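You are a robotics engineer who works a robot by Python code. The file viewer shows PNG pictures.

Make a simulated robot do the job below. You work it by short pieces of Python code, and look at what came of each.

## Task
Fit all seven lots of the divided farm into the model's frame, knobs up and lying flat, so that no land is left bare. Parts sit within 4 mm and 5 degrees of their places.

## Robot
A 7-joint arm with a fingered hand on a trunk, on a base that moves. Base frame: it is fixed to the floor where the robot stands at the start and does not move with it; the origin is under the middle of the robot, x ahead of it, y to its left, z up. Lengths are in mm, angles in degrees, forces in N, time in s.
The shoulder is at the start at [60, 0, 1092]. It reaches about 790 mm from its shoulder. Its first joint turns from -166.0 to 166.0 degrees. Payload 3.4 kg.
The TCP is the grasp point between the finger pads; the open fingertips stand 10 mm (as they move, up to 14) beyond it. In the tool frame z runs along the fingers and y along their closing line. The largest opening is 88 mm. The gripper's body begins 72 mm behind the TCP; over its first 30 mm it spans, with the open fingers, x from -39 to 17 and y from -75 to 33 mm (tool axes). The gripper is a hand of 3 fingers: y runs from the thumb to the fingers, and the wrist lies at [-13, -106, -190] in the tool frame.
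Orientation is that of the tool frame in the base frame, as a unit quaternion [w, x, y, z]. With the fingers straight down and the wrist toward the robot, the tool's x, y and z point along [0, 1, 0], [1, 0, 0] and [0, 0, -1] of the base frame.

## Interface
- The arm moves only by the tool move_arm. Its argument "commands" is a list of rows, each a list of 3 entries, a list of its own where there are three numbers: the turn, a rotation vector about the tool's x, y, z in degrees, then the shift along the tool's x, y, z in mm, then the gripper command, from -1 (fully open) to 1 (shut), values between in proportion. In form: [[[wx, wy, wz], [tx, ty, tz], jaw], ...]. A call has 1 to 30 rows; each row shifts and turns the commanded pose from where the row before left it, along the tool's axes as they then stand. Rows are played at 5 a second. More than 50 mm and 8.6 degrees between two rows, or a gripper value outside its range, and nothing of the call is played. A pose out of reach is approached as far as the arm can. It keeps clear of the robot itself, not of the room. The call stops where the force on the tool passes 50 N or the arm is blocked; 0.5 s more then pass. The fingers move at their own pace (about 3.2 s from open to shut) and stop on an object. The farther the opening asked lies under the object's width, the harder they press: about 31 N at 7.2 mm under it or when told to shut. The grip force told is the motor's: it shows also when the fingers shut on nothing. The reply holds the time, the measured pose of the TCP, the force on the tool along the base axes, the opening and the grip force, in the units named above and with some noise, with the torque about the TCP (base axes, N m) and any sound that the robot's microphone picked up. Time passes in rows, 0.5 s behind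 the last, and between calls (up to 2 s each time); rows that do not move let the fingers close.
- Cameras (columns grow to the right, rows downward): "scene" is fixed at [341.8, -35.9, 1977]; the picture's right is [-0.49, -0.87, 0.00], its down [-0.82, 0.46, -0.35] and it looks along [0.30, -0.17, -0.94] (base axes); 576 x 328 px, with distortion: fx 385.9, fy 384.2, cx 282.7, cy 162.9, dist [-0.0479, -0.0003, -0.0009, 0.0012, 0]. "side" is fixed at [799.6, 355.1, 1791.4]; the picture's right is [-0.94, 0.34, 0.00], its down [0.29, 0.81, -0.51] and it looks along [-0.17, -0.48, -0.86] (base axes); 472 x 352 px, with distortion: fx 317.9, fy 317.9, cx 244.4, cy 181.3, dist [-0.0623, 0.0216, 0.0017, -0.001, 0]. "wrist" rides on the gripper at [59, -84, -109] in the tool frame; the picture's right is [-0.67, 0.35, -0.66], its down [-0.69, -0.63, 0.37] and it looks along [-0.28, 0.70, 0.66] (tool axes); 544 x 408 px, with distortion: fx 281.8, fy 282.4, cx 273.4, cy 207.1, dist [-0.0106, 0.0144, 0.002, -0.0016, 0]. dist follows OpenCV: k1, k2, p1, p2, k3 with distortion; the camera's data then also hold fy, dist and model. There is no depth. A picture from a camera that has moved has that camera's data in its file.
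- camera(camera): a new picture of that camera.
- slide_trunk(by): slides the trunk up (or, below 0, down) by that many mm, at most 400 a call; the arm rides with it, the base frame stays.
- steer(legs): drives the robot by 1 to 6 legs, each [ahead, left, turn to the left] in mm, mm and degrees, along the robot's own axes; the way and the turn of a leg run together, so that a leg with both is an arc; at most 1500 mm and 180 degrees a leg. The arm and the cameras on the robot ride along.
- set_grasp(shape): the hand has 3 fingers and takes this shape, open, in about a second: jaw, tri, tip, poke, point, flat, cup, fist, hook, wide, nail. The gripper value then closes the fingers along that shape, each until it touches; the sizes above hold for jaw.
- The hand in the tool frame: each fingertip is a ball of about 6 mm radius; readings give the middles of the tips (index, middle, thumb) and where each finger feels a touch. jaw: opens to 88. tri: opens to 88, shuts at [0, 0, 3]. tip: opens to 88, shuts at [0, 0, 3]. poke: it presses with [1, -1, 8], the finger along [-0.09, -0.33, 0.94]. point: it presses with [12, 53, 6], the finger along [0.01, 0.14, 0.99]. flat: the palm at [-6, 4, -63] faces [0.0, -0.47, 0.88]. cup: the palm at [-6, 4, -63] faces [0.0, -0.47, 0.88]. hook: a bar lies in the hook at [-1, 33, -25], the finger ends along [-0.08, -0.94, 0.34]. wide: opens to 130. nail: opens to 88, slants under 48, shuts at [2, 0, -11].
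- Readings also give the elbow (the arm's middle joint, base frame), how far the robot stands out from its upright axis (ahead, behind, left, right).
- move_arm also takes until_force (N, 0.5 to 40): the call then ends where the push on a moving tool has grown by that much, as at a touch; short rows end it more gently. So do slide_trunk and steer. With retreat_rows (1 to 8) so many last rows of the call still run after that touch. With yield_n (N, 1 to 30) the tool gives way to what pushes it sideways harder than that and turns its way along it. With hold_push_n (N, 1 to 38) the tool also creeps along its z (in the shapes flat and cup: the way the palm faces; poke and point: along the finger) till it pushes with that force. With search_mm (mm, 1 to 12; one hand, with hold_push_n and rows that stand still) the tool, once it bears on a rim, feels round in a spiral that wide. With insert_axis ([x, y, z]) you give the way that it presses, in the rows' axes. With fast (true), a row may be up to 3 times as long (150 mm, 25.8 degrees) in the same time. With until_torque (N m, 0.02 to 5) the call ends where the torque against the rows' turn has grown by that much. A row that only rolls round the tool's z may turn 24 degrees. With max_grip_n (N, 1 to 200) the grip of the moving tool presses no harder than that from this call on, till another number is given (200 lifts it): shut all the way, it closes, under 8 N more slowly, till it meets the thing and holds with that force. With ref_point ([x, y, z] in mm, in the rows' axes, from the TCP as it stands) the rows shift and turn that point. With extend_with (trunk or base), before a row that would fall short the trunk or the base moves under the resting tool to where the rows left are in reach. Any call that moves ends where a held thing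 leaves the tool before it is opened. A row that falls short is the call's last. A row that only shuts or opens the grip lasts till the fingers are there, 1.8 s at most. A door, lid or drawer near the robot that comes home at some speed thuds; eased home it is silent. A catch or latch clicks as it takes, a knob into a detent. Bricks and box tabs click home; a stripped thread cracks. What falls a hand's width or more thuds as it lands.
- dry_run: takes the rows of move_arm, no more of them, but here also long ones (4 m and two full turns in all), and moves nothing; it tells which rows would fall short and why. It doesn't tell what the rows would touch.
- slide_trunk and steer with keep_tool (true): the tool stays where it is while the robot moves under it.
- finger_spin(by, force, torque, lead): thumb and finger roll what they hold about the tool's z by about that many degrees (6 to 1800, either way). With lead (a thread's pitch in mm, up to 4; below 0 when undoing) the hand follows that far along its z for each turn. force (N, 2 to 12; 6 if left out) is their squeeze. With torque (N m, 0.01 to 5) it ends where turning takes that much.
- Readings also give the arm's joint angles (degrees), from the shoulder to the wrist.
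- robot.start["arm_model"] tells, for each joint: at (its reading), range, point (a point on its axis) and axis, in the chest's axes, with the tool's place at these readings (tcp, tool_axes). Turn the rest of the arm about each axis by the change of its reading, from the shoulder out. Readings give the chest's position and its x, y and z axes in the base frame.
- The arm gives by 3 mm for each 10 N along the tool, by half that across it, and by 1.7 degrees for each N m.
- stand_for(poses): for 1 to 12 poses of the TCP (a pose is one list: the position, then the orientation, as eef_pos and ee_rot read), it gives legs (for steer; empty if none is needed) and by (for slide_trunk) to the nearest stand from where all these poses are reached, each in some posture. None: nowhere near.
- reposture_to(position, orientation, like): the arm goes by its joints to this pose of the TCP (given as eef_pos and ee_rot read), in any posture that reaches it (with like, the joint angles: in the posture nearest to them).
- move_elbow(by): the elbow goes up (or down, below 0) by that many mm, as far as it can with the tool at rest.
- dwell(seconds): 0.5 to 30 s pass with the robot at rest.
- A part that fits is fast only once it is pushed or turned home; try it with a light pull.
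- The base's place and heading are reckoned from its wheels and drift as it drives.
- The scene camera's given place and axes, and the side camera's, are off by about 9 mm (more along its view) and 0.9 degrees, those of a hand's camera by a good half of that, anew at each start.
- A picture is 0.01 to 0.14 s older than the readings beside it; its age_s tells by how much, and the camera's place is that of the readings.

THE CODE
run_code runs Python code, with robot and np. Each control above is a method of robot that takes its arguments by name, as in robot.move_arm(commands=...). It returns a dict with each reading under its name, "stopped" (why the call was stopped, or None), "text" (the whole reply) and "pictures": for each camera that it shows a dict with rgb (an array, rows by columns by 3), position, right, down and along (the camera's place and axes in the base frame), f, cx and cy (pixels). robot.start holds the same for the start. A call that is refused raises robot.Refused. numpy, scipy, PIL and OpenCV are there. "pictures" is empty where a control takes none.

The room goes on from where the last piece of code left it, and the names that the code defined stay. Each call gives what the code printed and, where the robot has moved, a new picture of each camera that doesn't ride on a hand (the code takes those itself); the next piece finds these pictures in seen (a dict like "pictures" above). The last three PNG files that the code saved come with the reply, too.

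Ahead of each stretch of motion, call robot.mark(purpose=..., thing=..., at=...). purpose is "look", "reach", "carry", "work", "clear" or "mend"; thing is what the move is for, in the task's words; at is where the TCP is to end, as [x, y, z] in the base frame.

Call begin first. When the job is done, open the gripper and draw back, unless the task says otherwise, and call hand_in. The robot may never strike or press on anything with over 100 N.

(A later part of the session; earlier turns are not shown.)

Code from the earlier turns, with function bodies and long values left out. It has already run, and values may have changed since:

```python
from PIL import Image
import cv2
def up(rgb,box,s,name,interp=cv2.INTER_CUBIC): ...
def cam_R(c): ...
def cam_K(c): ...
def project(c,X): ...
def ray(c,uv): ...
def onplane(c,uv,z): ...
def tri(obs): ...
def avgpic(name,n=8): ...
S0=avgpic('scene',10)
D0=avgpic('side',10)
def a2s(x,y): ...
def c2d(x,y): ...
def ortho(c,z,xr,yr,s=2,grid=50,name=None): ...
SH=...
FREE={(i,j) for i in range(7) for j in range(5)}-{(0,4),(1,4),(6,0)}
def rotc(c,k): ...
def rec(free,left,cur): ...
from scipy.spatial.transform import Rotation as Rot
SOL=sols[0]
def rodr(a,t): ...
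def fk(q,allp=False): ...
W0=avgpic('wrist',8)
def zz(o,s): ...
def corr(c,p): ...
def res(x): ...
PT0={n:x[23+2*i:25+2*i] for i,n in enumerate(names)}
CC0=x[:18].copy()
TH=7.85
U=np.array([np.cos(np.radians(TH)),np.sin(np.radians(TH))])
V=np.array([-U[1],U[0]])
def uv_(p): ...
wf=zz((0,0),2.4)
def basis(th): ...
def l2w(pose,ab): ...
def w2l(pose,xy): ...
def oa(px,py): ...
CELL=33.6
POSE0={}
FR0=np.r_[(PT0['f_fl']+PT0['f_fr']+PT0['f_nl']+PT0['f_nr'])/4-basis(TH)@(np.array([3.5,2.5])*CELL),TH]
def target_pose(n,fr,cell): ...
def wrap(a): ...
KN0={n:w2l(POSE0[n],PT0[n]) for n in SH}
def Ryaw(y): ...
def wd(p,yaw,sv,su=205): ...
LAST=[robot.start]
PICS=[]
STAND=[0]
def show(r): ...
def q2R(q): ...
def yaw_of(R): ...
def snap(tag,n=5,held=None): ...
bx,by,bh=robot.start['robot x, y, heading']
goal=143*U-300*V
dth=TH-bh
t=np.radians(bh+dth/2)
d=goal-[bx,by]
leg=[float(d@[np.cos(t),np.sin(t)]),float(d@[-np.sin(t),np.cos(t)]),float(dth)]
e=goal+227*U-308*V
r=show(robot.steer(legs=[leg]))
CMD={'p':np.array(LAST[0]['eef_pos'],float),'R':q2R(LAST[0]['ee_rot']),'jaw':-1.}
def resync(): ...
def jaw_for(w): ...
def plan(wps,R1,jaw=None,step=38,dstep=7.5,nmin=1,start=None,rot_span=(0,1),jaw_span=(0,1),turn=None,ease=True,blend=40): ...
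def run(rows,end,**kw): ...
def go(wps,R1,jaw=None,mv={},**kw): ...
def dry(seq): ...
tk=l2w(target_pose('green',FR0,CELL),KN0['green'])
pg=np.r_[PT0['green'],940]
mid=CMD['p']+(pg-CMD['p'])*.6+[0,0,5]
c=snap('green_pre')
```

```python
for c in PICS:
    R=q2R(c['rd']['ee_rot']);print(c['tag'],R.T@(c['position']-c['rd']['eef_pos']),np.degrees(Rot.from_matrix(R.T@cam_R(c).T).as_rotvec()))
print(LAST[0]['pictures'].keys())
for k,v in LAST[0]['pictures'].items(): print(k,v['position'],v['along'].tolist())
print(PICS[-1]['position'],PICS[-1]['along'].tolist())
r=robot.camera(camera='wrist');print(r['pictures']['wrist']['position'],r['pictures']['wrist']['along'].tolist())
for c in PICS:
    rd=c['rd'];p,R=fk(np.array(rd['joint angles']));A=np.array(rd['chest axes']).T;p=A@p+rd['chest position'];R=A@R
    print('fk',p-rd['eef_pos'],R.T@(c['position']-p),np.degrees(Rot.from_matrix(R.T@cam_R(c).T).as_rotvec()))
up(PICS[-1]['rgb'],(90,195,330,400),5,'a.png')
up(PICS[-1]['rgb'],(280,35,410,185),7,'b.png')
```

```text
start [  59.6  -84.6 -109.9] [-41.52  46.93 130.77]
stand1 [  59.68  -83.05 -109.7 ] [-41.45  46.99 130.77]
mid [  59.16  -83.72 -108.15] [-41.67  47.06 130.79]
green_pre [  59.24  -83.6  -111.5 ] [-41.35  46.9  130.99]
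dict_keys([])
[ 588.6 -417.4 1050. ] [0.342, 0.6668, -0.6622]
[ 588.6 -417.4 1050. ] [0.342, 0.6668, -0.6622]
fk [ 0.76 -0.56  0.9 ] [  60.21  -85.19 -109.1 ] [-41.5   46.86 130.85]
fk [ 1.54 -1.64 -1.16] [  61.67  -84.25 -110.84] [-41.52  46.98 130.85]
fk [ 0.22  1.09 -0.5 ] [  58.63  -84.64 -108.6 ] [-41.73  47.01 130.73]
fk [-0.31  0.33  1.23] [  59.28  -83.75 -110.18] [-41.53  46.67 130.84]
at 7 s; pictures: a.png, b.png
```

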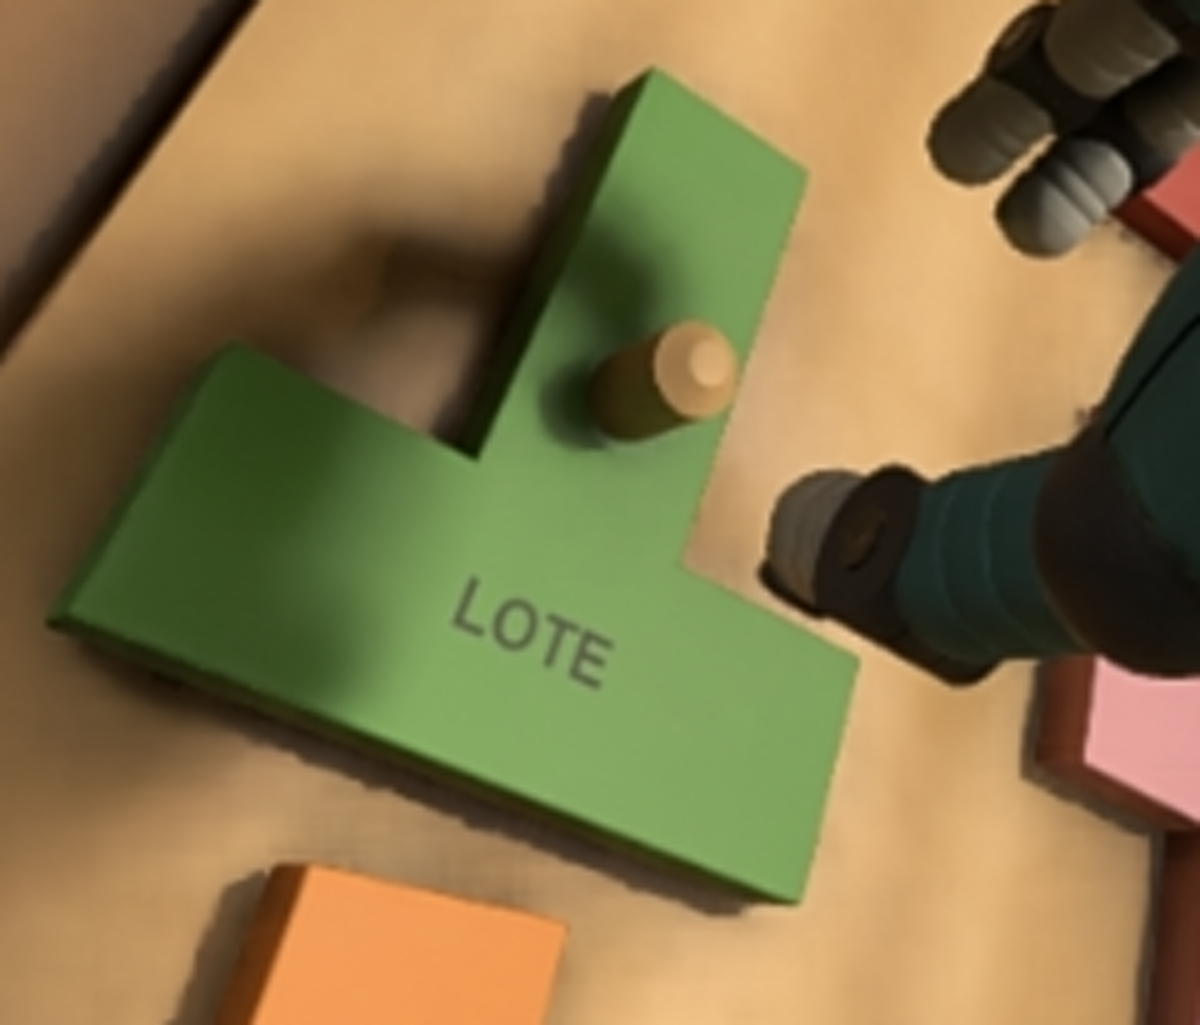

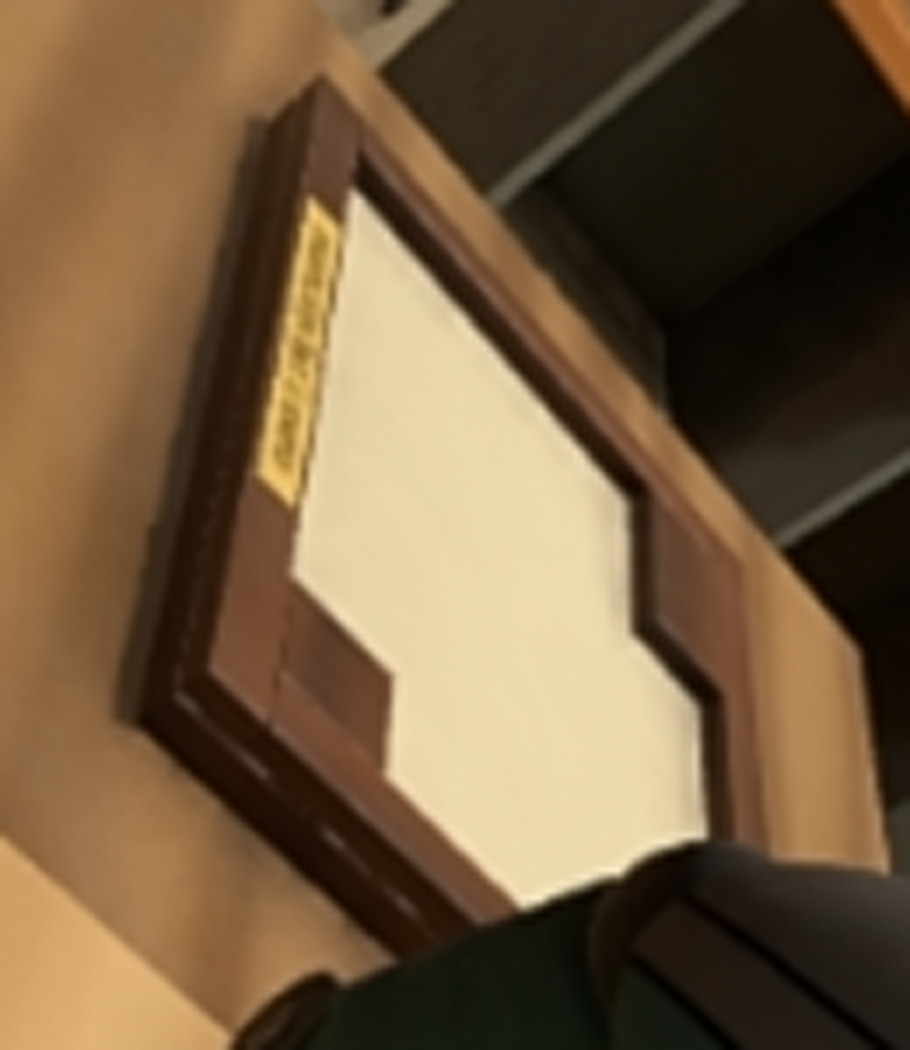

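```python
from scipy.ndimage import map_coordinates, gaussian_filter1d
def outline(cells):
    E={}
    cs=set(cells)
    for (i,j) in cs:
        if (i,j-1) not in cs:E[(i,j)]=(i+1,j)
        if (i+1,j) not in cs:E[(i+1,j)]=(i+1,j+1)
        if (i,j+1) not in cs:E[(i+1,j+1)]=(i,j+1)
        if (i-1,j) not in cs:E[(i,j+1)]=(i,j)
    p=min(E);L=[p]
    while E[L[-1]]!=p:L.append(E[L[-1]])
    L=np.array(L,float);d1=L-np.roll(L,1,0);d2=np.roll(L,-1,0)-L;k=np.abs(d1-d2).sum(1)>0
    out=lambda d:np.c_[d[:,1],-d[:,0]]
    return L[k],(out(d1)+out(d2))[k]
KC={n:np.array([1.5,1.5]) for n in SH};KC['white']=np.array([1.5,.5])
OUT={n:outline(s) for n,s in SH.items()};OUT['in']=outline(FREE);OUT['out']=outline({(i,j) for i in range(7) for j in range(5)})
FC=np.array([3.5,2.5])
MT=np.array([59.4,-84.,-109.4]);MR=Rot.from_rotvec(np.radians([-41.52,46.93,130.8])).as_matrix()
PAR={};PRI={}
def addp(k,v,sd,mu=None):
    PAR[k]=np.array(v,float).ravel();PRI[k]=(np.array(v if mu is None else mu,float).ravel(),np.broadcast_to(np.array(sd,float),PAR[k].shape).copy())
addp('cS',CC0[:6],[.55,.55,.55,5,5,8],np.zeros(6));addp('cD',CC0[6:12],[.55,.55,.55,5,5,8],np.zeros(6));addp('cW',CC0[12:],[.35,.35,.35,3,3,4],np.zeros(6))
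addp('st0',[0,0,0],[4,4,.5]);addp('st1',[0,0,0],[1e-3,1e-3,1e-4])
# geo: cell, inset, thickness, knob r, knob h
addp('geo',[33.6,.4,10,6.5,19],[1,.5,3,1,4])
# frame: x,y,th,zfloor,wall h,gap,wall w
addp('fr',[*l2w(FR0,FC*CELL),TH,863,8,.5,18],[20,20,3,20,3,1,2])
bc=np.mean([PT0[k] for k in('b1','b2','b3','b4')],0)
addp('bd',[*bc,5.9,863,447,269],[20,20,3,20,10,10])
for n in SH: addp('B_'+n,[*l2w(POSE0[n],KC[n]*CELL),POSE0[n][2]],[20,20,5])
def Rz(a):
    t=np.radians(a);c,s=np.cos(t),np.sin(t);return np.array([[c,-s,0],[s,c,0],[0,0,1.]])
def rv(v):
    v=np.radians(v);t=np.linalg.norm(v);return np.eye(3) if t<1e-12 else rodr(v/t,t)
SC=np.array([700.,-150,0])
def stand_T(k,P):
    s=P['st%d'%k];R=Rz(s[2]);return R,SC-R@SC+[s[0],s[1],0]
def pic_T(c,P):
    if '_R' not in c:c['_R']=cam_R(c).T
    R=c['_R'];p=c['position']
    if c['cam']!='W':
        e=P['c'+c['cam']];return R@rv(e[:3]),p+R@e[3:],None,None
    Rt=R@MR.T;pt=p-Rt@MT;nz=P['n%d'%c['id']];Rt=rv(nz[:3])@Rt;pt=pt+nz[3:]
    Rs,ts=stand_T(c['stand'],P);Rt=Rs@Rt;pt=Rs@pt+ts
    e=P['cW'];return Rt@MR@rv(e[:3]),pt+Rt@(MT+MR@e[3:]),Rt,pt
FLIP=Ryaw(0)
def frame_T(P):
    f=P['fr'];return Rz(f[2]-90),np.array([f[0],f[1],f[3]])
def nominal(n,P):
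    k,dx,dy,_=SOL[n];return (Rz(90*k)[:2,:2]@KC[n]+[dx,dy]-FC)*P['geo'][0],90*k
def obj_T(key,P,Rt=None,pt=None):
    v=P[key]
    if key=='fr':return frame_T(P)
    if key=='bd':return Rz(v[2]-90),np.array([v[0],v[1],v[3]])
    if key[0]=='B':return Rz(v[2]-90),np.array([v[0],v[1],P['bd'][3]])
    if key[0]=='P':
        R,t=frame_T(P);ab,a=nominal(key.split('_')[1],P)
        if len(v)==6:return R@rv([v[4],v[5],0])@Rz(a+v[2]),t+R@np.r_[ab+v[:2],v[3]]
        return R@Rz(a+v[2]),t+R@np.r_[ab+v[:2],0]
    if key[0]=='H': # v: knob foot (on top face) in tool xyz, piece heading minus tool yaw, tilts about tool x,y
        R=Rt@rv([v[4],v[5],0])@FLIP.T@Rz(v[3]-90);return R,pt+Rt@v[:3]-R[:,2]*P['geo'][2]
def loops(key,P):
    g=P['geo']
    if key=='fr':
        f=P['fr'];a,b=OUT['in'];c,d=OUT['out']
        return [(((a-FC)*g[0]+b*f[5])[::-1],0,f[4]),((c-FC)*g[0]+d*f[6],-8,f[4])]
    if key=='bd':
        b=P['bd'];return [(np.array([[-1,-1],[1,-1],[1,1],[-1,1]])*b[4:6]/2,-8,0)]
    n=key.split('_')[1];a,b=OUT[n];return [((a-KC[n])*g[0]-b*g[1],0,g[2])]
def proj_c(c,Y):
    x=Y[:,0]/Y[:,2]; y=Y[:,1]/Y[:,2]; k1,k2,p1,p2,k3=c['dist']; r2=x*x+y*y;d=1+k1*r2+k2*r2*r2
    return np.stack([c['f']*(x*d+2*p1*x*y+p2*(r2+2*x*x))+c['cx'],c['fy']*(y*d+p1*(r2+2*y*y)+2*p2*x*y)+c['cy']],1)
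def segs(key,P,cl):
    A=[];B=[];K=[]
    for li,(poly,z0,z1) in enumerate(loops(key,P)):
        q=np.roll(poly,-1,0);m=len(poly)
        for lev,z in((1,z1),(0,z0)):
            A.append(np.c_[poly,np.full(m,z)]);B.append(np.c_[q,np.full(m,z)]);K+=[(li,lev)]*m
    if key[0] in 'BPH':
        g=P['geo'];d=np.linalg.norm(cl[:2]);a0=np.arctan2(cl[1],cl[0]);da=np.arccos(min(1,g[3]/d))
        for s in(1,-1):
            xy=g[3]*np.array([np.cos(a0+s*da),np.sin(a0+s*da)]);A.append([[*xy,g[2]]]);B.append([[*xy,g[2]+g[4]]]);K.append((9,2))
        an=a0+np.linspace(-.9,.9,5);xy=g[3]*1.01*np.c_[np.cos(an),np.sin(an)];X=np.c_[xy,np.full(5,g[2]+g[4])]
        A.append(X[:-1]);B.append(X[1:]);K+=[(9,3)]*4
    return np.concatenate(A),np.concatenate(B),K
def inpoly(poly,xy):
    x,y=xy[...,0,None],xy[...,1,None];a=poly;b=np.roll(poly,-1,0)
    with np.errstate(all='ignore'):
        cr=((a[:,1]>y)!=(b[:,1]>y))&(x<(b[:,0]-a[:,0])*(y-a[:,1])/(b[:,1]-a[:,1])+a[:,0])
    return cr.sum(-1)%2==1
def occluded(c,P,X,pc,Rt,pt,skipknob=None):
    d=pc-X;d/=np.linalg.norm(d,axis=1)[:,None];ts=np.r_[np.arange(.7,30,1.),np.arange(30,200,3.)]
    Q=X[:,None]+d[:,None]*ts[None,:,None];occ=np.zeros(len(X),bool)
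    for key in c['objs']:
        if key=='bd':continue
        R,t=obj_T(key,P,Rt,pt);L=(Q-t)@R;lp=loops(key,P);z=L[...,2]
        m=(z>lp[0][1])&(z<lp[0][2]-.05);o=np.zeros(m.shape,bool)
        if key=='fr':o[m]=inpoly(lp[1][0],L[m][:,:2])&~inpoly(lp[0][0],L[m][:,:2])
        else:
            o[m]=inpoly(lp[0][0],L[m][:,:2]);g=P['geo']
            if key!=skipknob:o|=(z>g[2])&(z<g[2]+g[4]+3.5)&(np.hypot(L[...,0],L[...,1])<g[3]+1.8)
        occ|=o.any(1)
    return occ
def mkmask(polys):
    m=np.zeros((408,544),np.uint8)
    for p in polys:cv2.fillPoly(m,[np.round(np.array(p)/2.4).astype(np.int32)],1)
    return cv2.dilate(m,np.ones((7,7),np.uint8))>0
BODY=[(915,370),(1030,392),(1150,450),(1306,545),(1306,979),(1190,979),(1190,925),(1080,820),(1000,680),(940,715),(825,770),(780,795),(730,780),(720,680),(745,660),(775,595),(800,545),(775,420),(880,385)]
MASK={'open':mkmask([BODY,[(780,415),(720,440),(688,480),(730,535),(850,490),(820,600)],[(745,660),(600,745),(535,820),(540,880),(590,880),(680,850),(780,790)]]),
'half':mkmask([BODY,[(780,415),(700,475),(660,535),(700,590),(740,590),(800,545)],[(730,680),(660,692),(600,692),(580,745),(680,798),(740,785)]])}
def measure(c,P,W=3,sp=3,thr=2.5):
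    Rc,pc,Rt,pt=pic_T(c,P);out={};H,Wd=c['rgb'].shape[:2]
    for key in c['objs']:
        if key in c.get('skip',()):continue
        R,t=obj_T(key,P,Rt,pt);cl=R.T@(pc-t);A,B,K=segs(key,P,cl);I=[];T=[];POL=[];SG=[]
        for i,(a,b,(li,lev)) in enumerate(zip(A,B,K)):
            d=b-a;nrm=np.array([d[1],-d[0],0]);facing=nrm@(cl-a)>0
            if lev==0 and(not facing or key=='bd' or li==1):continue
            Y=((a+np.linspace(0,1,41)[:,None]*d)@R.T+t-pc)@Rc;ok=(Y[:,2]>20)&(np.hypot(Y[:,0],Y[:,1])<1.3*Y[:,2])
            if ok.sum()<2:continue
            tt=np.linspace(0,1,41)[ok];px=proj_c(c,Y[ok]);s=np.r_[0,np.cumsum(np.linalg.norm(np.diff(px,axis=0),axis=1))]
            if lev>=2 and np.linalg.norm(cl)>330:continue
            if lev==3:ts=np.array([.5])
            else:
                if s[-1]<6:continue
                ts=np.interp(np.linspace(2.5,s[-1]-2.5,max(1,int((s[-1]-5)/(sp*(3 if key=='bd' else 1)))+1)),s,tt)
            pol=0;sg=1.
            if lev==1 and facing:pol=-1;sg=2 if key=='fr' else 1
            if lev==0:pol=1;sg=1 if key=='fr' else 2.5
            if lev==1 and li==1:sg=2.5
            if key=='bd':sg=1.5
            if lev==3:pol=-1
            I+=[i]*len(ts);T+=list(ts);POL+=[pol]*len(ts);SG+=[sg]*len(ts)
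        if not I:continue
        I=np.array(I);T=np.array(T);POL=np.array(POL);SG=np.array(SG);D=B[I]-A[I];L=A[I]+T[:,None]*D;D=D/np.linalg.norm(D,axis=1)[:,None]
        lev=np.array([K[i][1] for i in I]);f=lambda L:proj_c(c,(L@R.T+t-pc)@Rc)
        px=f(L);tg=f(L+D*.1)-px;tg/=np.linalg.norm(tg,axis=1)[:,None];nr=np.c_[tg[:,1],-tg[:,0]]
        N3=np.c_[D[:,1],-D[:,0],0*D[:,0]];N3[lev==2]=L[lev==2]*[1,1,0]/6
        nr*=np.where(((f(L+N3*.1)-px)*nr).sum(1)<0,-1,1)[:,None]
        ok=(px[:,0]>W+2)&(px[:,0]<Wd-W-3)&(px[:,1]>W+2)&(px[:,1]<H-W-3)
        hpx=np.abs(((f(L+[0,0,8])-px)*nr).sum(1));ok&=~((POL!=0)&(hpx<c.get('minside',2.2)))
        if c.get('mask') is not None:
            ii=np.clip(np.round(px).astype(int),0,[Wd-1,H-1]);ok&=~MASK[c['mask']][ii[:,1],ii[:,0]]
        if key=='fr': # skip the label strip
            ok&=~((np.abs(L[:,0])<68)&(L[:,1]<-70))|((lev==0))
        X=L@R.T+t
        for sel,sk in((ok&(lev<2),None),(ok&(lev>=2),key)):
            if sel.any():
                o=occluded(c,P,X[sel]+(N3[sel]@R.T)*.05,pc,Rt,pt,sk)
                for s_ in(1.5,-1.5):o|=occluded(c,P,X[sel]+((N3[sel]*.05+D[sel]*s_)@R.T),pc,Rt,pt,sk)
                ok[np.where(sel)[0][o]]=False
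        if not ok.any():continue
        I,T,POL,SG,px,nr,tg=[v[ok] for v in(I,T,POL,SG,px,nr,tg)]
        ss=np.arange(-W-1.5,W+1.51,.25);G=px[:,None,None]+ss[None,:,None,None]*nr[:,None,None]+np.array([-1.,0,1])[None,None,:,None]*tg[:,None,None]
        pr=np.stack([map_coordinates(c['rgb'][...,k],[G[...,1],G[...,0]],order=1,mode='nearest').mean(2) for k in range(3)],-1)
        gr=gaussian_filter1d(pr,2.,axis=1,order=1)*4;mag=np.linalg.norm(gr,axis=2);lum=gr.sum(2)
        mg=np.where((POL[:,None]*lum>=0),mag,0);pk=(mag>=np.roll(mag,1,1))&(mag>np.roll(mag,-1,1))&(np.abs(ss)<=W)
        sc=np.where(pk,np.sqrt(mg)*np.exp(-.5*(ss/(.7*W))**2),0);j=sc.argmax(1);ar=np.arange(len(j));j=np.clip(j,1,len(ss)-2)
        m0,m1,m2=mag[ar,j-1],mag[ar,j],mag[ar,j+1];off=ss[j]+.25*.5*(m0-m2)/(m0-2*m1+m2-1e-9);ok=(sc[ar,j]>0)&(m1>thr)
        SG=SG*np.sqrt(1+(8/np.maximum(m1,1))**2)
        if ok.any():out[key]=dict(I=I[ok],T=T[ok],m=(px+off[:,None]*nr)[ok],n=nr[ok],sg=SG[ok]*c.get('sig',.3))
    c['meas']=out
def resid(c,P,only=None):
    Rc,pc,Rt,pt=pic_T(c,P);r=[]
    for key,m in c['meas'].items():
        if only and key!=only:r.append(np.zeros(len(m['I'])));continue
        R,t=obj_T(key,P,Rt,pt);A,B,K=segs(key,P,R.T@(pc-t));L=A[m['I']]+m['T'][:,None]*(B-A)[m['I']]
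        r.append(((proj_c(c,(L@R.T+t-pc)@Rc)-m['m'])*m['n']).sum(1)/m['sg'])
    for key,fn,uv,sg in c.get('pts',[]):
        if only and key!=only:r.append(np.zeros(2));continue
        R,t=(Rt,pt) if key=='tool' else obj_T(key,P,Rt,pt)
        r.append((proj_c(c,((R@fn(P)+t-pc)@Rc)[None])[0]-uv)/sg)
    return np.concatenate(r) if r else np.zeros(0)
def deps(c):
    return list(dict.fromkeys(['c'+c['cam'],'geo','bd','fr']+list(c['objs'])+(['n%d'%c['id'],'st%d'%c['stand']] if c['cam']=='W' else [])))
def solve(pics,free=None,it=3,cauchy=2.):
    keys=[k for k in dict.fromkeys(sum([deps(c) for c in pics],[])) if free is None or k in free];off={};n=0
    for k in keys:off[k]=n;n+=len(PAR[k])
    for _ in range(it):
        H=np.zeros((n,n));g=np.zeros(n)
        for k in keys:
            s=np.arange(off[k],off[k]+len(PAR[k]));H[s,s]+=1/PRI[k][1]**2;g[s]+=(PAR[k]-PRI[k][0])/PRI[k][1]**2
        for c in pics:
            r=resid(c,PAR)
            if not len(r):continue
            J=[];ix=[]
            for k in deps(c):
                if k not in off:continue
                only=k if k[1]=='_' else None
                if only and k not in c['meas'] and not any(p[0]==k for p in c.get('pts',[])):continue
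                r0=resid(c,PAR,only) if only else r
                for i in range(len(PAR[k])):
                    PAR[k][i]+=1e-3;J.append((resid(c,PAR,only)-r0)/1e-3);PAR[k][i]-=1e-3;ix.append(off[k]+i)
            if not ix:continue
            J=np.array(J);w=1/(1+(r/cauchy)**2);H[np.ix_(ix,ix)]+=(J*w)@J.T;g[ix]+=(J*w)@r
        d=-np.linalg.solve(H,g)
        for k in keys:PAR[k]+=d[off[k]:off[k]+len(PAR[k])]
    sd=np.sqrt(np.diag(np.linalg.inv(H)));return {k:sd[off[k]:off[k]+len(PAR[k])] for k in keys}
def overlay(c,name,box=None,s=2.4,dots=True):
    H,W=c['rgb'].shape[:2];box=box or(0,0,W,H);x0,y0,x1,y1=box
    im=np.clip(cv2.resize(np.ascontiguousarray(c['rgb'][y0:y1,x0:x1]),None,fx=s,fy=s,interpolation=cv2.INTER_CUBIC),0,255).astype(np.uint8)
    Rc,pc,Rt,pt=pic_T(c,PAR);tr=lambda px:np.round(((px-[x0,y0]+.5)*s-.5)*16).astype(int)
    for key in c['objs']:
        R,t=obj_T(key,PAR,Rt,pt);cl=R.T@(pc-t);A,B,K=segs(key,PAR,cl)
        for a,b,(li,lev) in zip(A,B,K):
            d=b-a
            if lev==0 and(np.array([d[1],-d[0],0])@(cl-a)<0 or key[0]=='P'):continue
            Y=((a+np.linspace(0,1,21)[:,None]*d)@R.T+t-pc)@Rc;ok=(Y[:,2]>20)&(np.hypot(Y[:,0],Y[:,1])<1.4*Y[:,2])
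            if ok.sum()>1:cv2.polylines(im,[tr(proj_c(c,Y[ok])).astype(np.int32)],False,(0,255,255) if lev else(0,120,255),1,cv2.LINE_AA,4)
        if dots and key in c.get('meas',{}):
            for p in tr(c['meas'][key]['m']):cv2.circle(im,tuple(int(v) for v in p),20,(255,0,0),-1,cv2.LINE_AA,4)
    if Rt is not None:
        for tp in c['rd']['fingertips']:
            Y=((Rt@tp+pt-pc)@Rc)[None];cv2.circle(im,tuple(int(v) for v in tr(proj_c(c,Y))[0]),int(6*c['f']/Y[0,2]*s*16),(255,255,0),1,cv2.LINE_AA,4)
    Image.fromarray(im).save(name)
OBJS=['bd','fr']+['B_'+n for n in SH]
S0.update(cam='S',objs=list(OBJS),minside=1.2,sig=.5,tag='S0');D0.update(cam='D',objs=list(OBJS),minside=1.2,sig=.5,tag='D0')
NZ=[.1,.1,.1,.5,.5,.5]
for c,m in zip(PICS,['open','open','half','half']):
    c.update(cam='W',objs=list(OBJS),mask=m);addp('n%d'%c['id'],np.zeros(6),NZ)
overlay(PICS[1],'a.png');overlay(PICS[2],'b.png');overlay(PICS[3],'c.png')
```

```text
at 7 s; pictures: a.png, b.png, c.png
```

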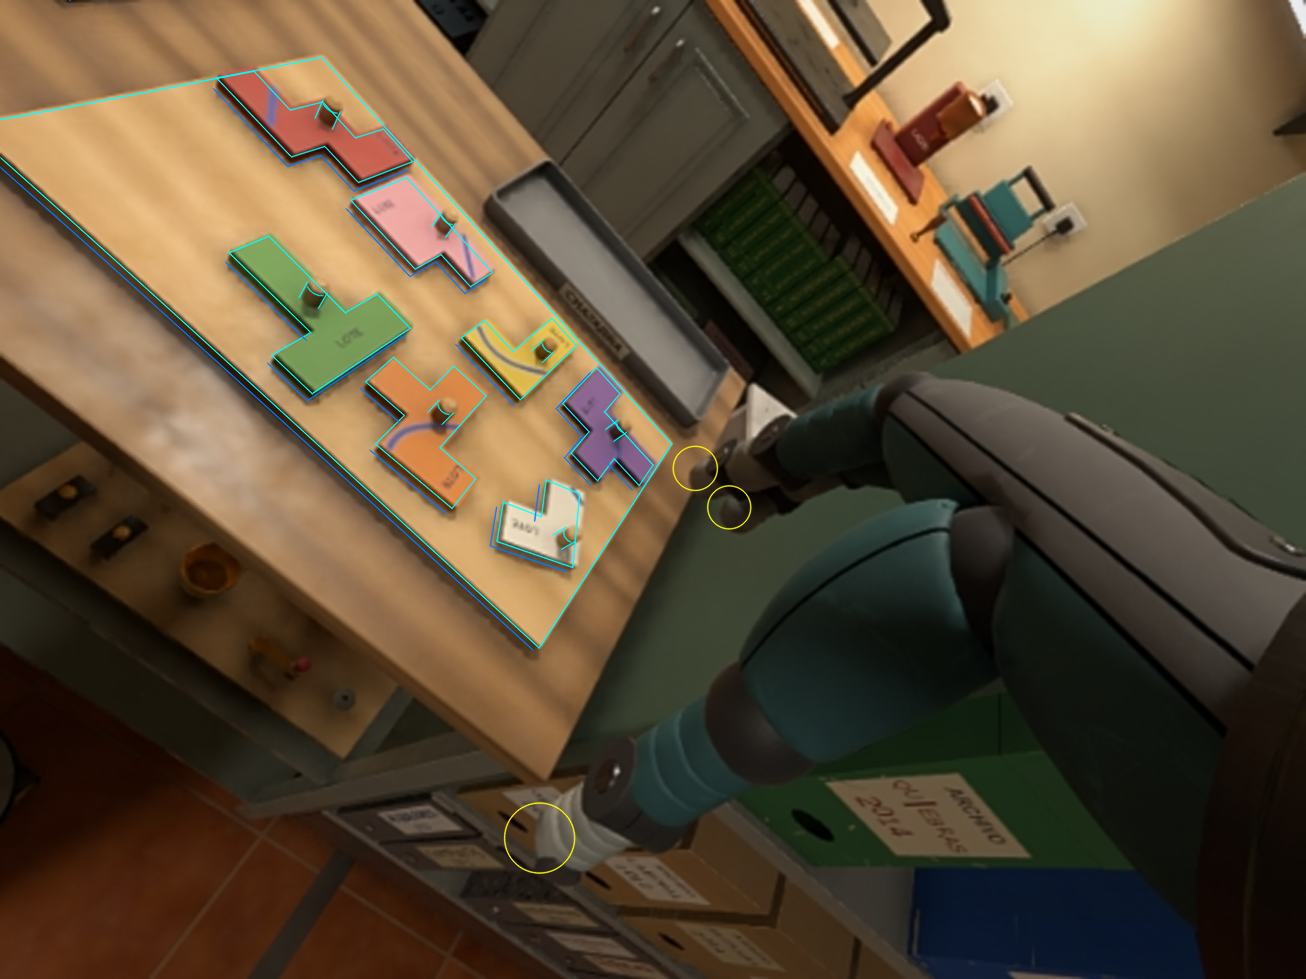

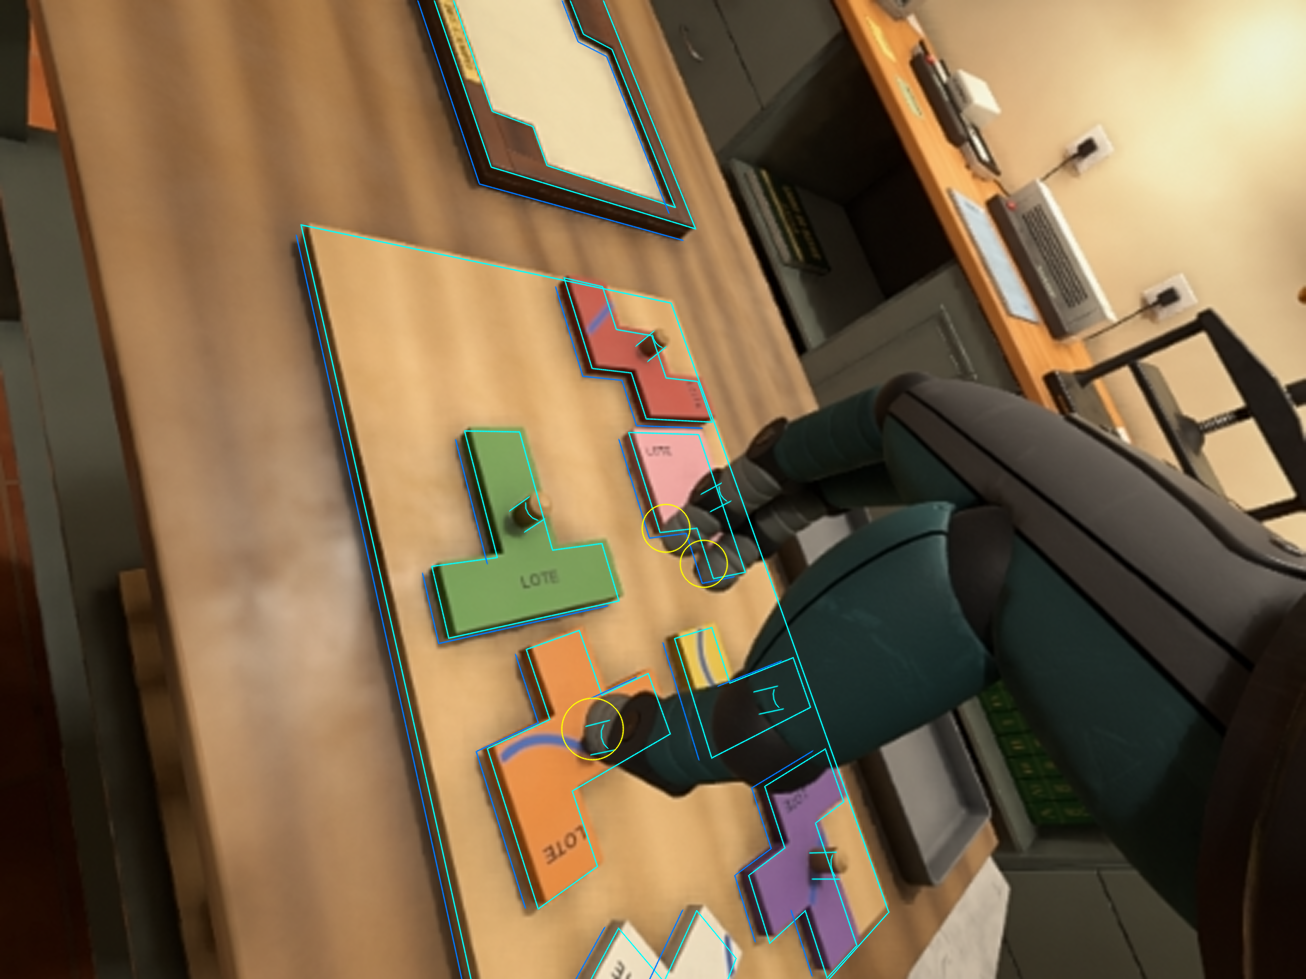

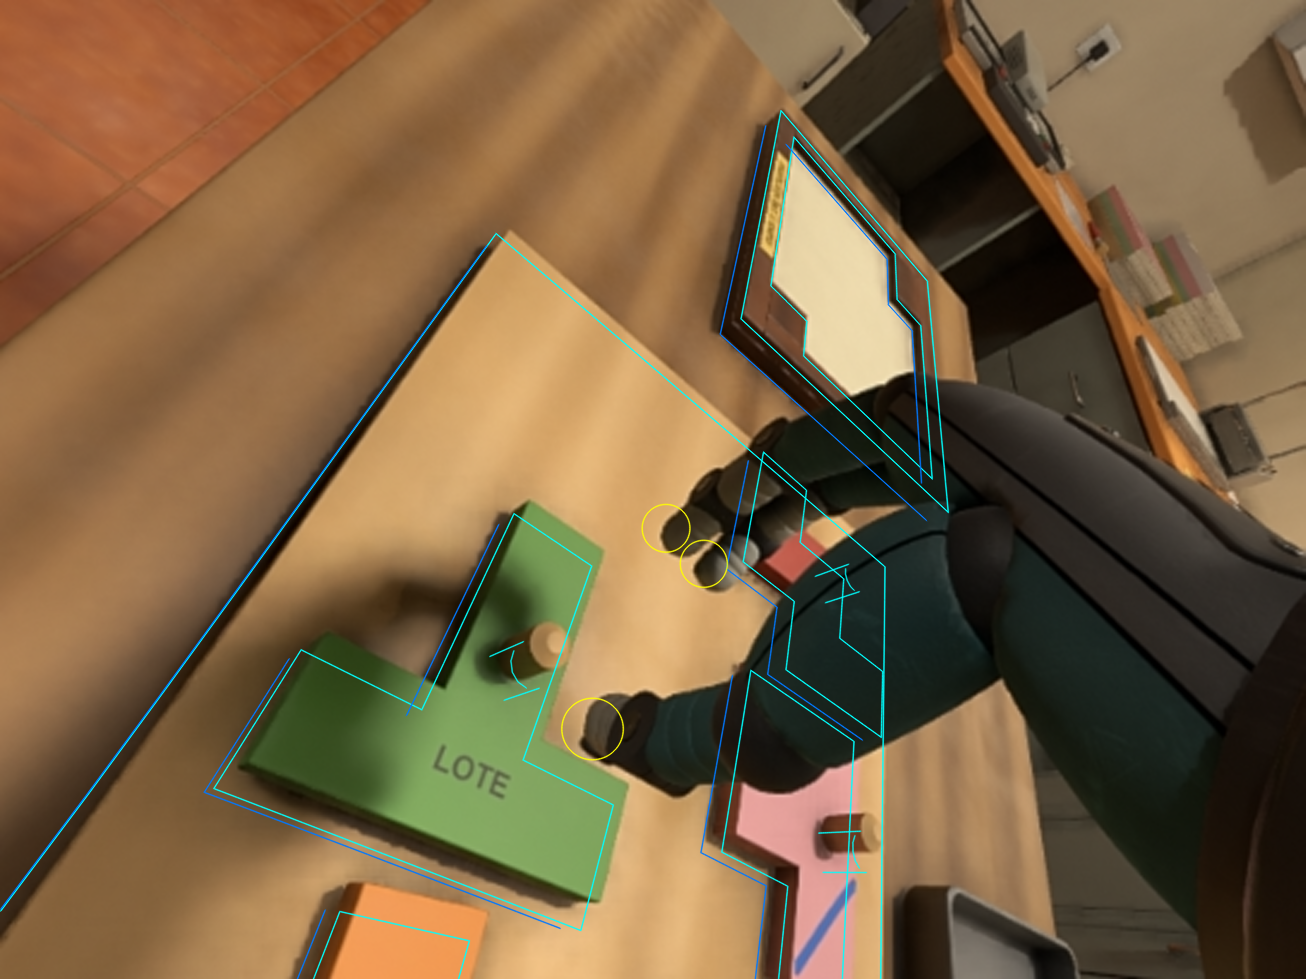

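```python
def cpt(key,ab,uv,sg=.7):
    n=key.split('_')[1];a,b=OUT[n];i=[tuple(v) for v in a].index(tuple(map(float,ab)))
    return (key,lambda P:np.r_[(a[i]-KC[n])*P['geo'][0]-b[i]*P['geo'][1],P['geo'][2]],np.array(wf(*uv)),sg)
bnl=lambda uv:('bd',lambda P:np.r_[-P['bd'][4:6]/2,0],np.array(wf(*uv)),.7)
G='B_green'
PICS[3]['pts']=[cpt(G,(0,1),(530,501)),cpt(G,(0,2),(603,550)),cpt(G,(2,1),(446,686)),cpt(G,(2,2),(543,739)),cpt(G,(2,0),(329,632)),cpt(G,(3,0),(250,762)),cpt(G,(3,3),(600,902)),cpt(G,(2,3),(628,785)),bnl((510,230)),cpt('B_pink',(2,0),(736,833)),cpt('B_orange',(0,1),(364,884)),cpt('B_orange',(0,2),(487,912))]
PICS[2]['pts']=[cpt(G,(0,1),(468,428)),cpt(G,(0,2),(523,428)),cpt(G,(3,0),(453,633)),cpt(G,(3,3),(622,594)),bnl((308,225)),cpt('B_orange',(3,0),(541,901)),cpt('B_white',(2,2),(700,906)) if 0 else cpt('B_white',(1,2),(700,906)),cpt('B_white',(0,1),(626,921))]
ALL=[S0,D0]+PICS
import time;t0=time.time()
for c in ALL:c['meas']={}
for c in ALL[:4]:measure(c,PAR,W=2)
solve(ALL,it=5,cauchy=20)
def report(pics,sd=None,keys=None):
    print([(c['tag'],len(r),round(float(np.median(np.abs(r))*1.48),2)) for c in pics for r in [resid(c,PAR)]])
    for k in keys or sd:print(k,PAR[k],'+-',sd[k] if sd and k in sd else '')
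for W in(3,2,1.5):
    for c in ALL:measure(c,PAR,W=min(W,1.5) if c['cam']!='W' else W)
    sd=solve(ALL,it=3)
    for c in PICS:c['pts']=[]
report(ALL,sd);print(time.time()-t0)
overlay(PICS[2],'b.png',(110,0,400,408),3.2);overlay(PICS[3],'c.png',(80,30,420,408),3.4)
```

```text
[('S0', 204, 0.24), ('D0', 253, 0.18), ('start', 258, 0.32), ('stand1', 463, 0.27), ('mid', 671, 0.24), ('green_pre', 511, 0.36)]
cS [-0.61 -0.56 -0.23 -4.85  4.38  0.49] +- [0.18 0.18 0.19 3.66 3.73 3.41]
geo [33.83  0.57 11.43  6.41 17.96] +- [0.09 0.02 0.1  0.06 0.16]
bd [ 720.67 -385.58    5.68  865.13  447.31  268.15] +- [1.06 1.2  0.2  3.06 1.18 0.77]
fr [763.73  56.72   7.65 863.52   7.82   0.51  17.96] +- [1.63 1.64 0.21 3.08 0.15 0.18 0.24]
B_red [ 773.43 -213.6     5.61] +- [1.17 1.35 0.24]
B_pink [ 797.55 -321.71    5.72] +- [1.19 1.39 0.22]
B_yellow [ 793.56 -451.06    5.79] +- [1.29 1.45 0.3 ]
B_purple [ 802.87 -545.4     5.73] +- [1.46 1.57 0.24]
B_green [ 650.15 -336.28    5.69] +- [0.86 0.97 0.2 ]
B_orange [ 666.94 -447.49   10.78] +- [1.02 1.09 0.21]
B_white [ 678.63 -577.21   32.85] +- [1.32 1.28 0.27]
cD [-0.19 -0.29 -0.09  3.72  5.59  0.42] +- [0.16 0.17 0.22 3.42 3.2  3.61]
cW [-0.64 -0.35  0.15 -3.92 -2.86 -8.28] +- [0.14 0.09 0.14 1.93 1.34 2.02]
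n0 [-0.    0.01  0.01  0.    0.01  0.02] +- [0.07 0.06 0.1  0.5  0.5  0.45]
st0 [0.3  0.76 0.13] +- [1.25 1.44 0.14]
n1 [-0.02  0.1   0.01  0.2  -0.23 -0.44] +- [0.06 0.06 0.06 0.45 0.45 0.42]
st1 [ 0. -0. -0.] +- [0. 0. 0.]
n2 [-0.01  0.05 -0.05 -0.27  0.52  0.78] +- [0.05 0.06 0.06 0.34 0.34 0.32]
n3 [ 0.1  -0.03 -0.01  0.12 -0.44 -0.31] +- [0.06 0.06 0.06 0.46 0.46 0.41]
3.6579689979553223
at 7 s; pictures: b.png, c.png
```

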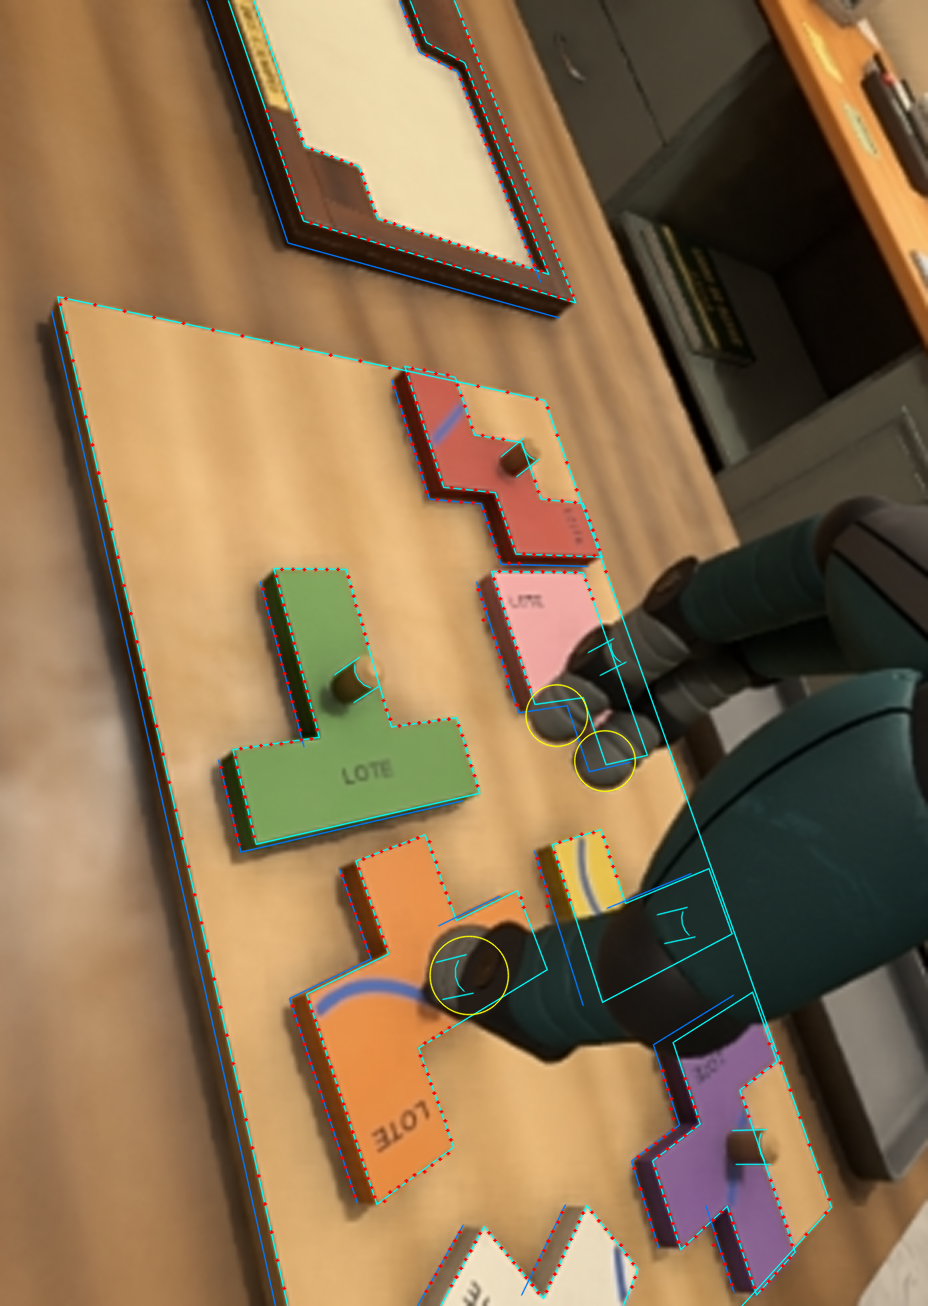

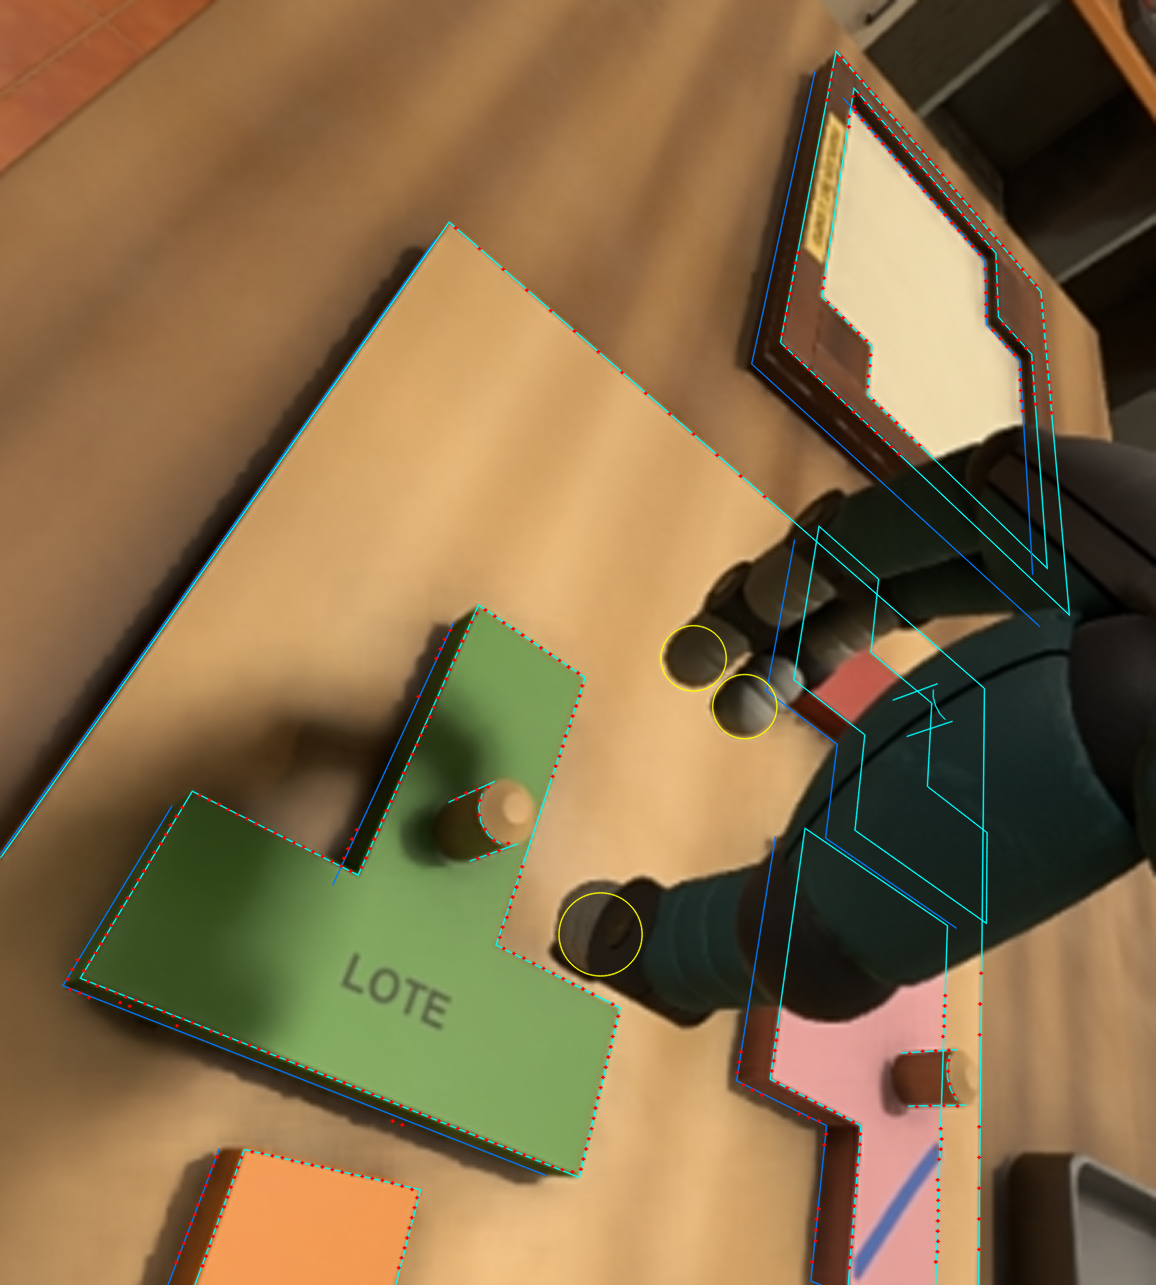

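```python
z3=zz((80,30),3.4)
PICS[3]['pts']=[('tool',lambda P:np.array([4.7,27.1,3.7]),np.array(z3(695,656)),.7),('tool',lambda P:np.array([-8.9,26.7,2.7]),np.array(z3(745,705)),.7)]
PRI['geo'][0][2]=12
for c in ALL:measure(c,PAR,W=1.5)
sd=solve(ALL);report(ALL,sd,['cW','geo','bd','fr','B_green'])
KT=np.array([-2,.5,14.])
def to_rep(p,R=None):
    Rs,ts=stand_T(STAND[0],PAR);return (Rs.T@(p-ts)) if R is None else (Rs.T@(p-ts),Rs.T@R)
def grasp_pos(n,yaw):
    k=to_rep(np.r_[PAR['B_'+n][:2],PAR['bd'][3]+PAR['geo'][2]]);return k-Ryaw(yaw)@KT
def look(tag,mask='half',n=5):
    c=snap(tag,n);c.update(cam='W',objs=list(OBJS),mask=mask,cmd={k:np.copy(v) for k,v in CMD.items()});addp('n%d'%c['id'],np.zeros(6),NZ);c['meas']={};return c
def fit(c,free=(),Ws=(5,3,2,1.5)):
    for W in Ws:
        measure(c,PAR,W=W);sd=solve([c],free=['n%d'%c['id']]+list(free),it=3,cauchy=max(2,W))
    report([c],sd);return sd
pg=grasp_pos('green',85);print(pg)
robot.mark(purpose='reach',thing='green lot',at=pg.tolist())
go([pg+[0,0,22],pg],Ryaw(85),step=16,blend=10)
c=look('green_at');fit(c);ALL.append(c);overlay(c,'a.png',(110,130,420,408),4)
Rc,pc,Rt,pt=pic_T(c,PAR);print('knob in tool',Rt.T@(np.r_[PAR['B_green'][:2],PAR['bd'][3]+PAR['geo'][2]]-pt))
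```

```text
[('S0', 204, 0.24), ('D0', 253, 0.18), ('start', 258, 0.32), ('stand1', 464, 0.28), ('mid', 671, 0.24), ('green_pre', 511, 0.37)]
cW [-0.65 -0.35  0.16 -4.17 -2.62 -8.1 ] +- [0.13 0.08 0.12 0.38 0.52 1.04]
geo [33.83  0.57 11.43  6.41 17.96] +- [0.08 0.02 0.1  0.06 0.16]
bd [ 720.71 -385.74    5.66  864.69  447.41  268.21] +- [0.98 0.81 0.18 1.16 1.   0.65]
fr [763.9   56.66   7.63 863.08   7.82   0.51  17.96] +- [1.18 1.6  0.18 1.18 0.15 0.18 0.23]
B_green [ 650.19 -336.4     5.67] +- [0.77 0.66 0.18]
[ 648.15 -336.73  890.12]
t 8.3 pos [649.8, -337.9, 889.7] yaw 85.07 tilt [0.   0.11] F [0.5, 0.1, -0.4] M [0.0, 0.02, -0.04] w 41.6 g 0.0 stop None
  q [2.5, 47.9, -37.7, 92.0, 62.8, 79.8, -141.8] tips [[4.7, 27.1, 3.7], [-8.9, 26.7, 2.7], [-0.1, -27.8, 1.7]] base [181.9, -282.3, 7.5] chest z 1092.0
   {"joints allow a turn about the tool's z of": [360.0, -110.0]}
  err [ 1.65 -1.17 -0.42] rot [ 0.11 -0.    0.07] rows 5
[('green_at', 562, 0.43)]
n4 [ 0.14  0.03 -0.08 -0.7  -0.35  0.25] +- [0.01 0.02 0.01 0.03 0.02 0.05]
knob in tool [-0.3  -0.14 14.37]
at 8 s; pictures: scene, side, a.png
```

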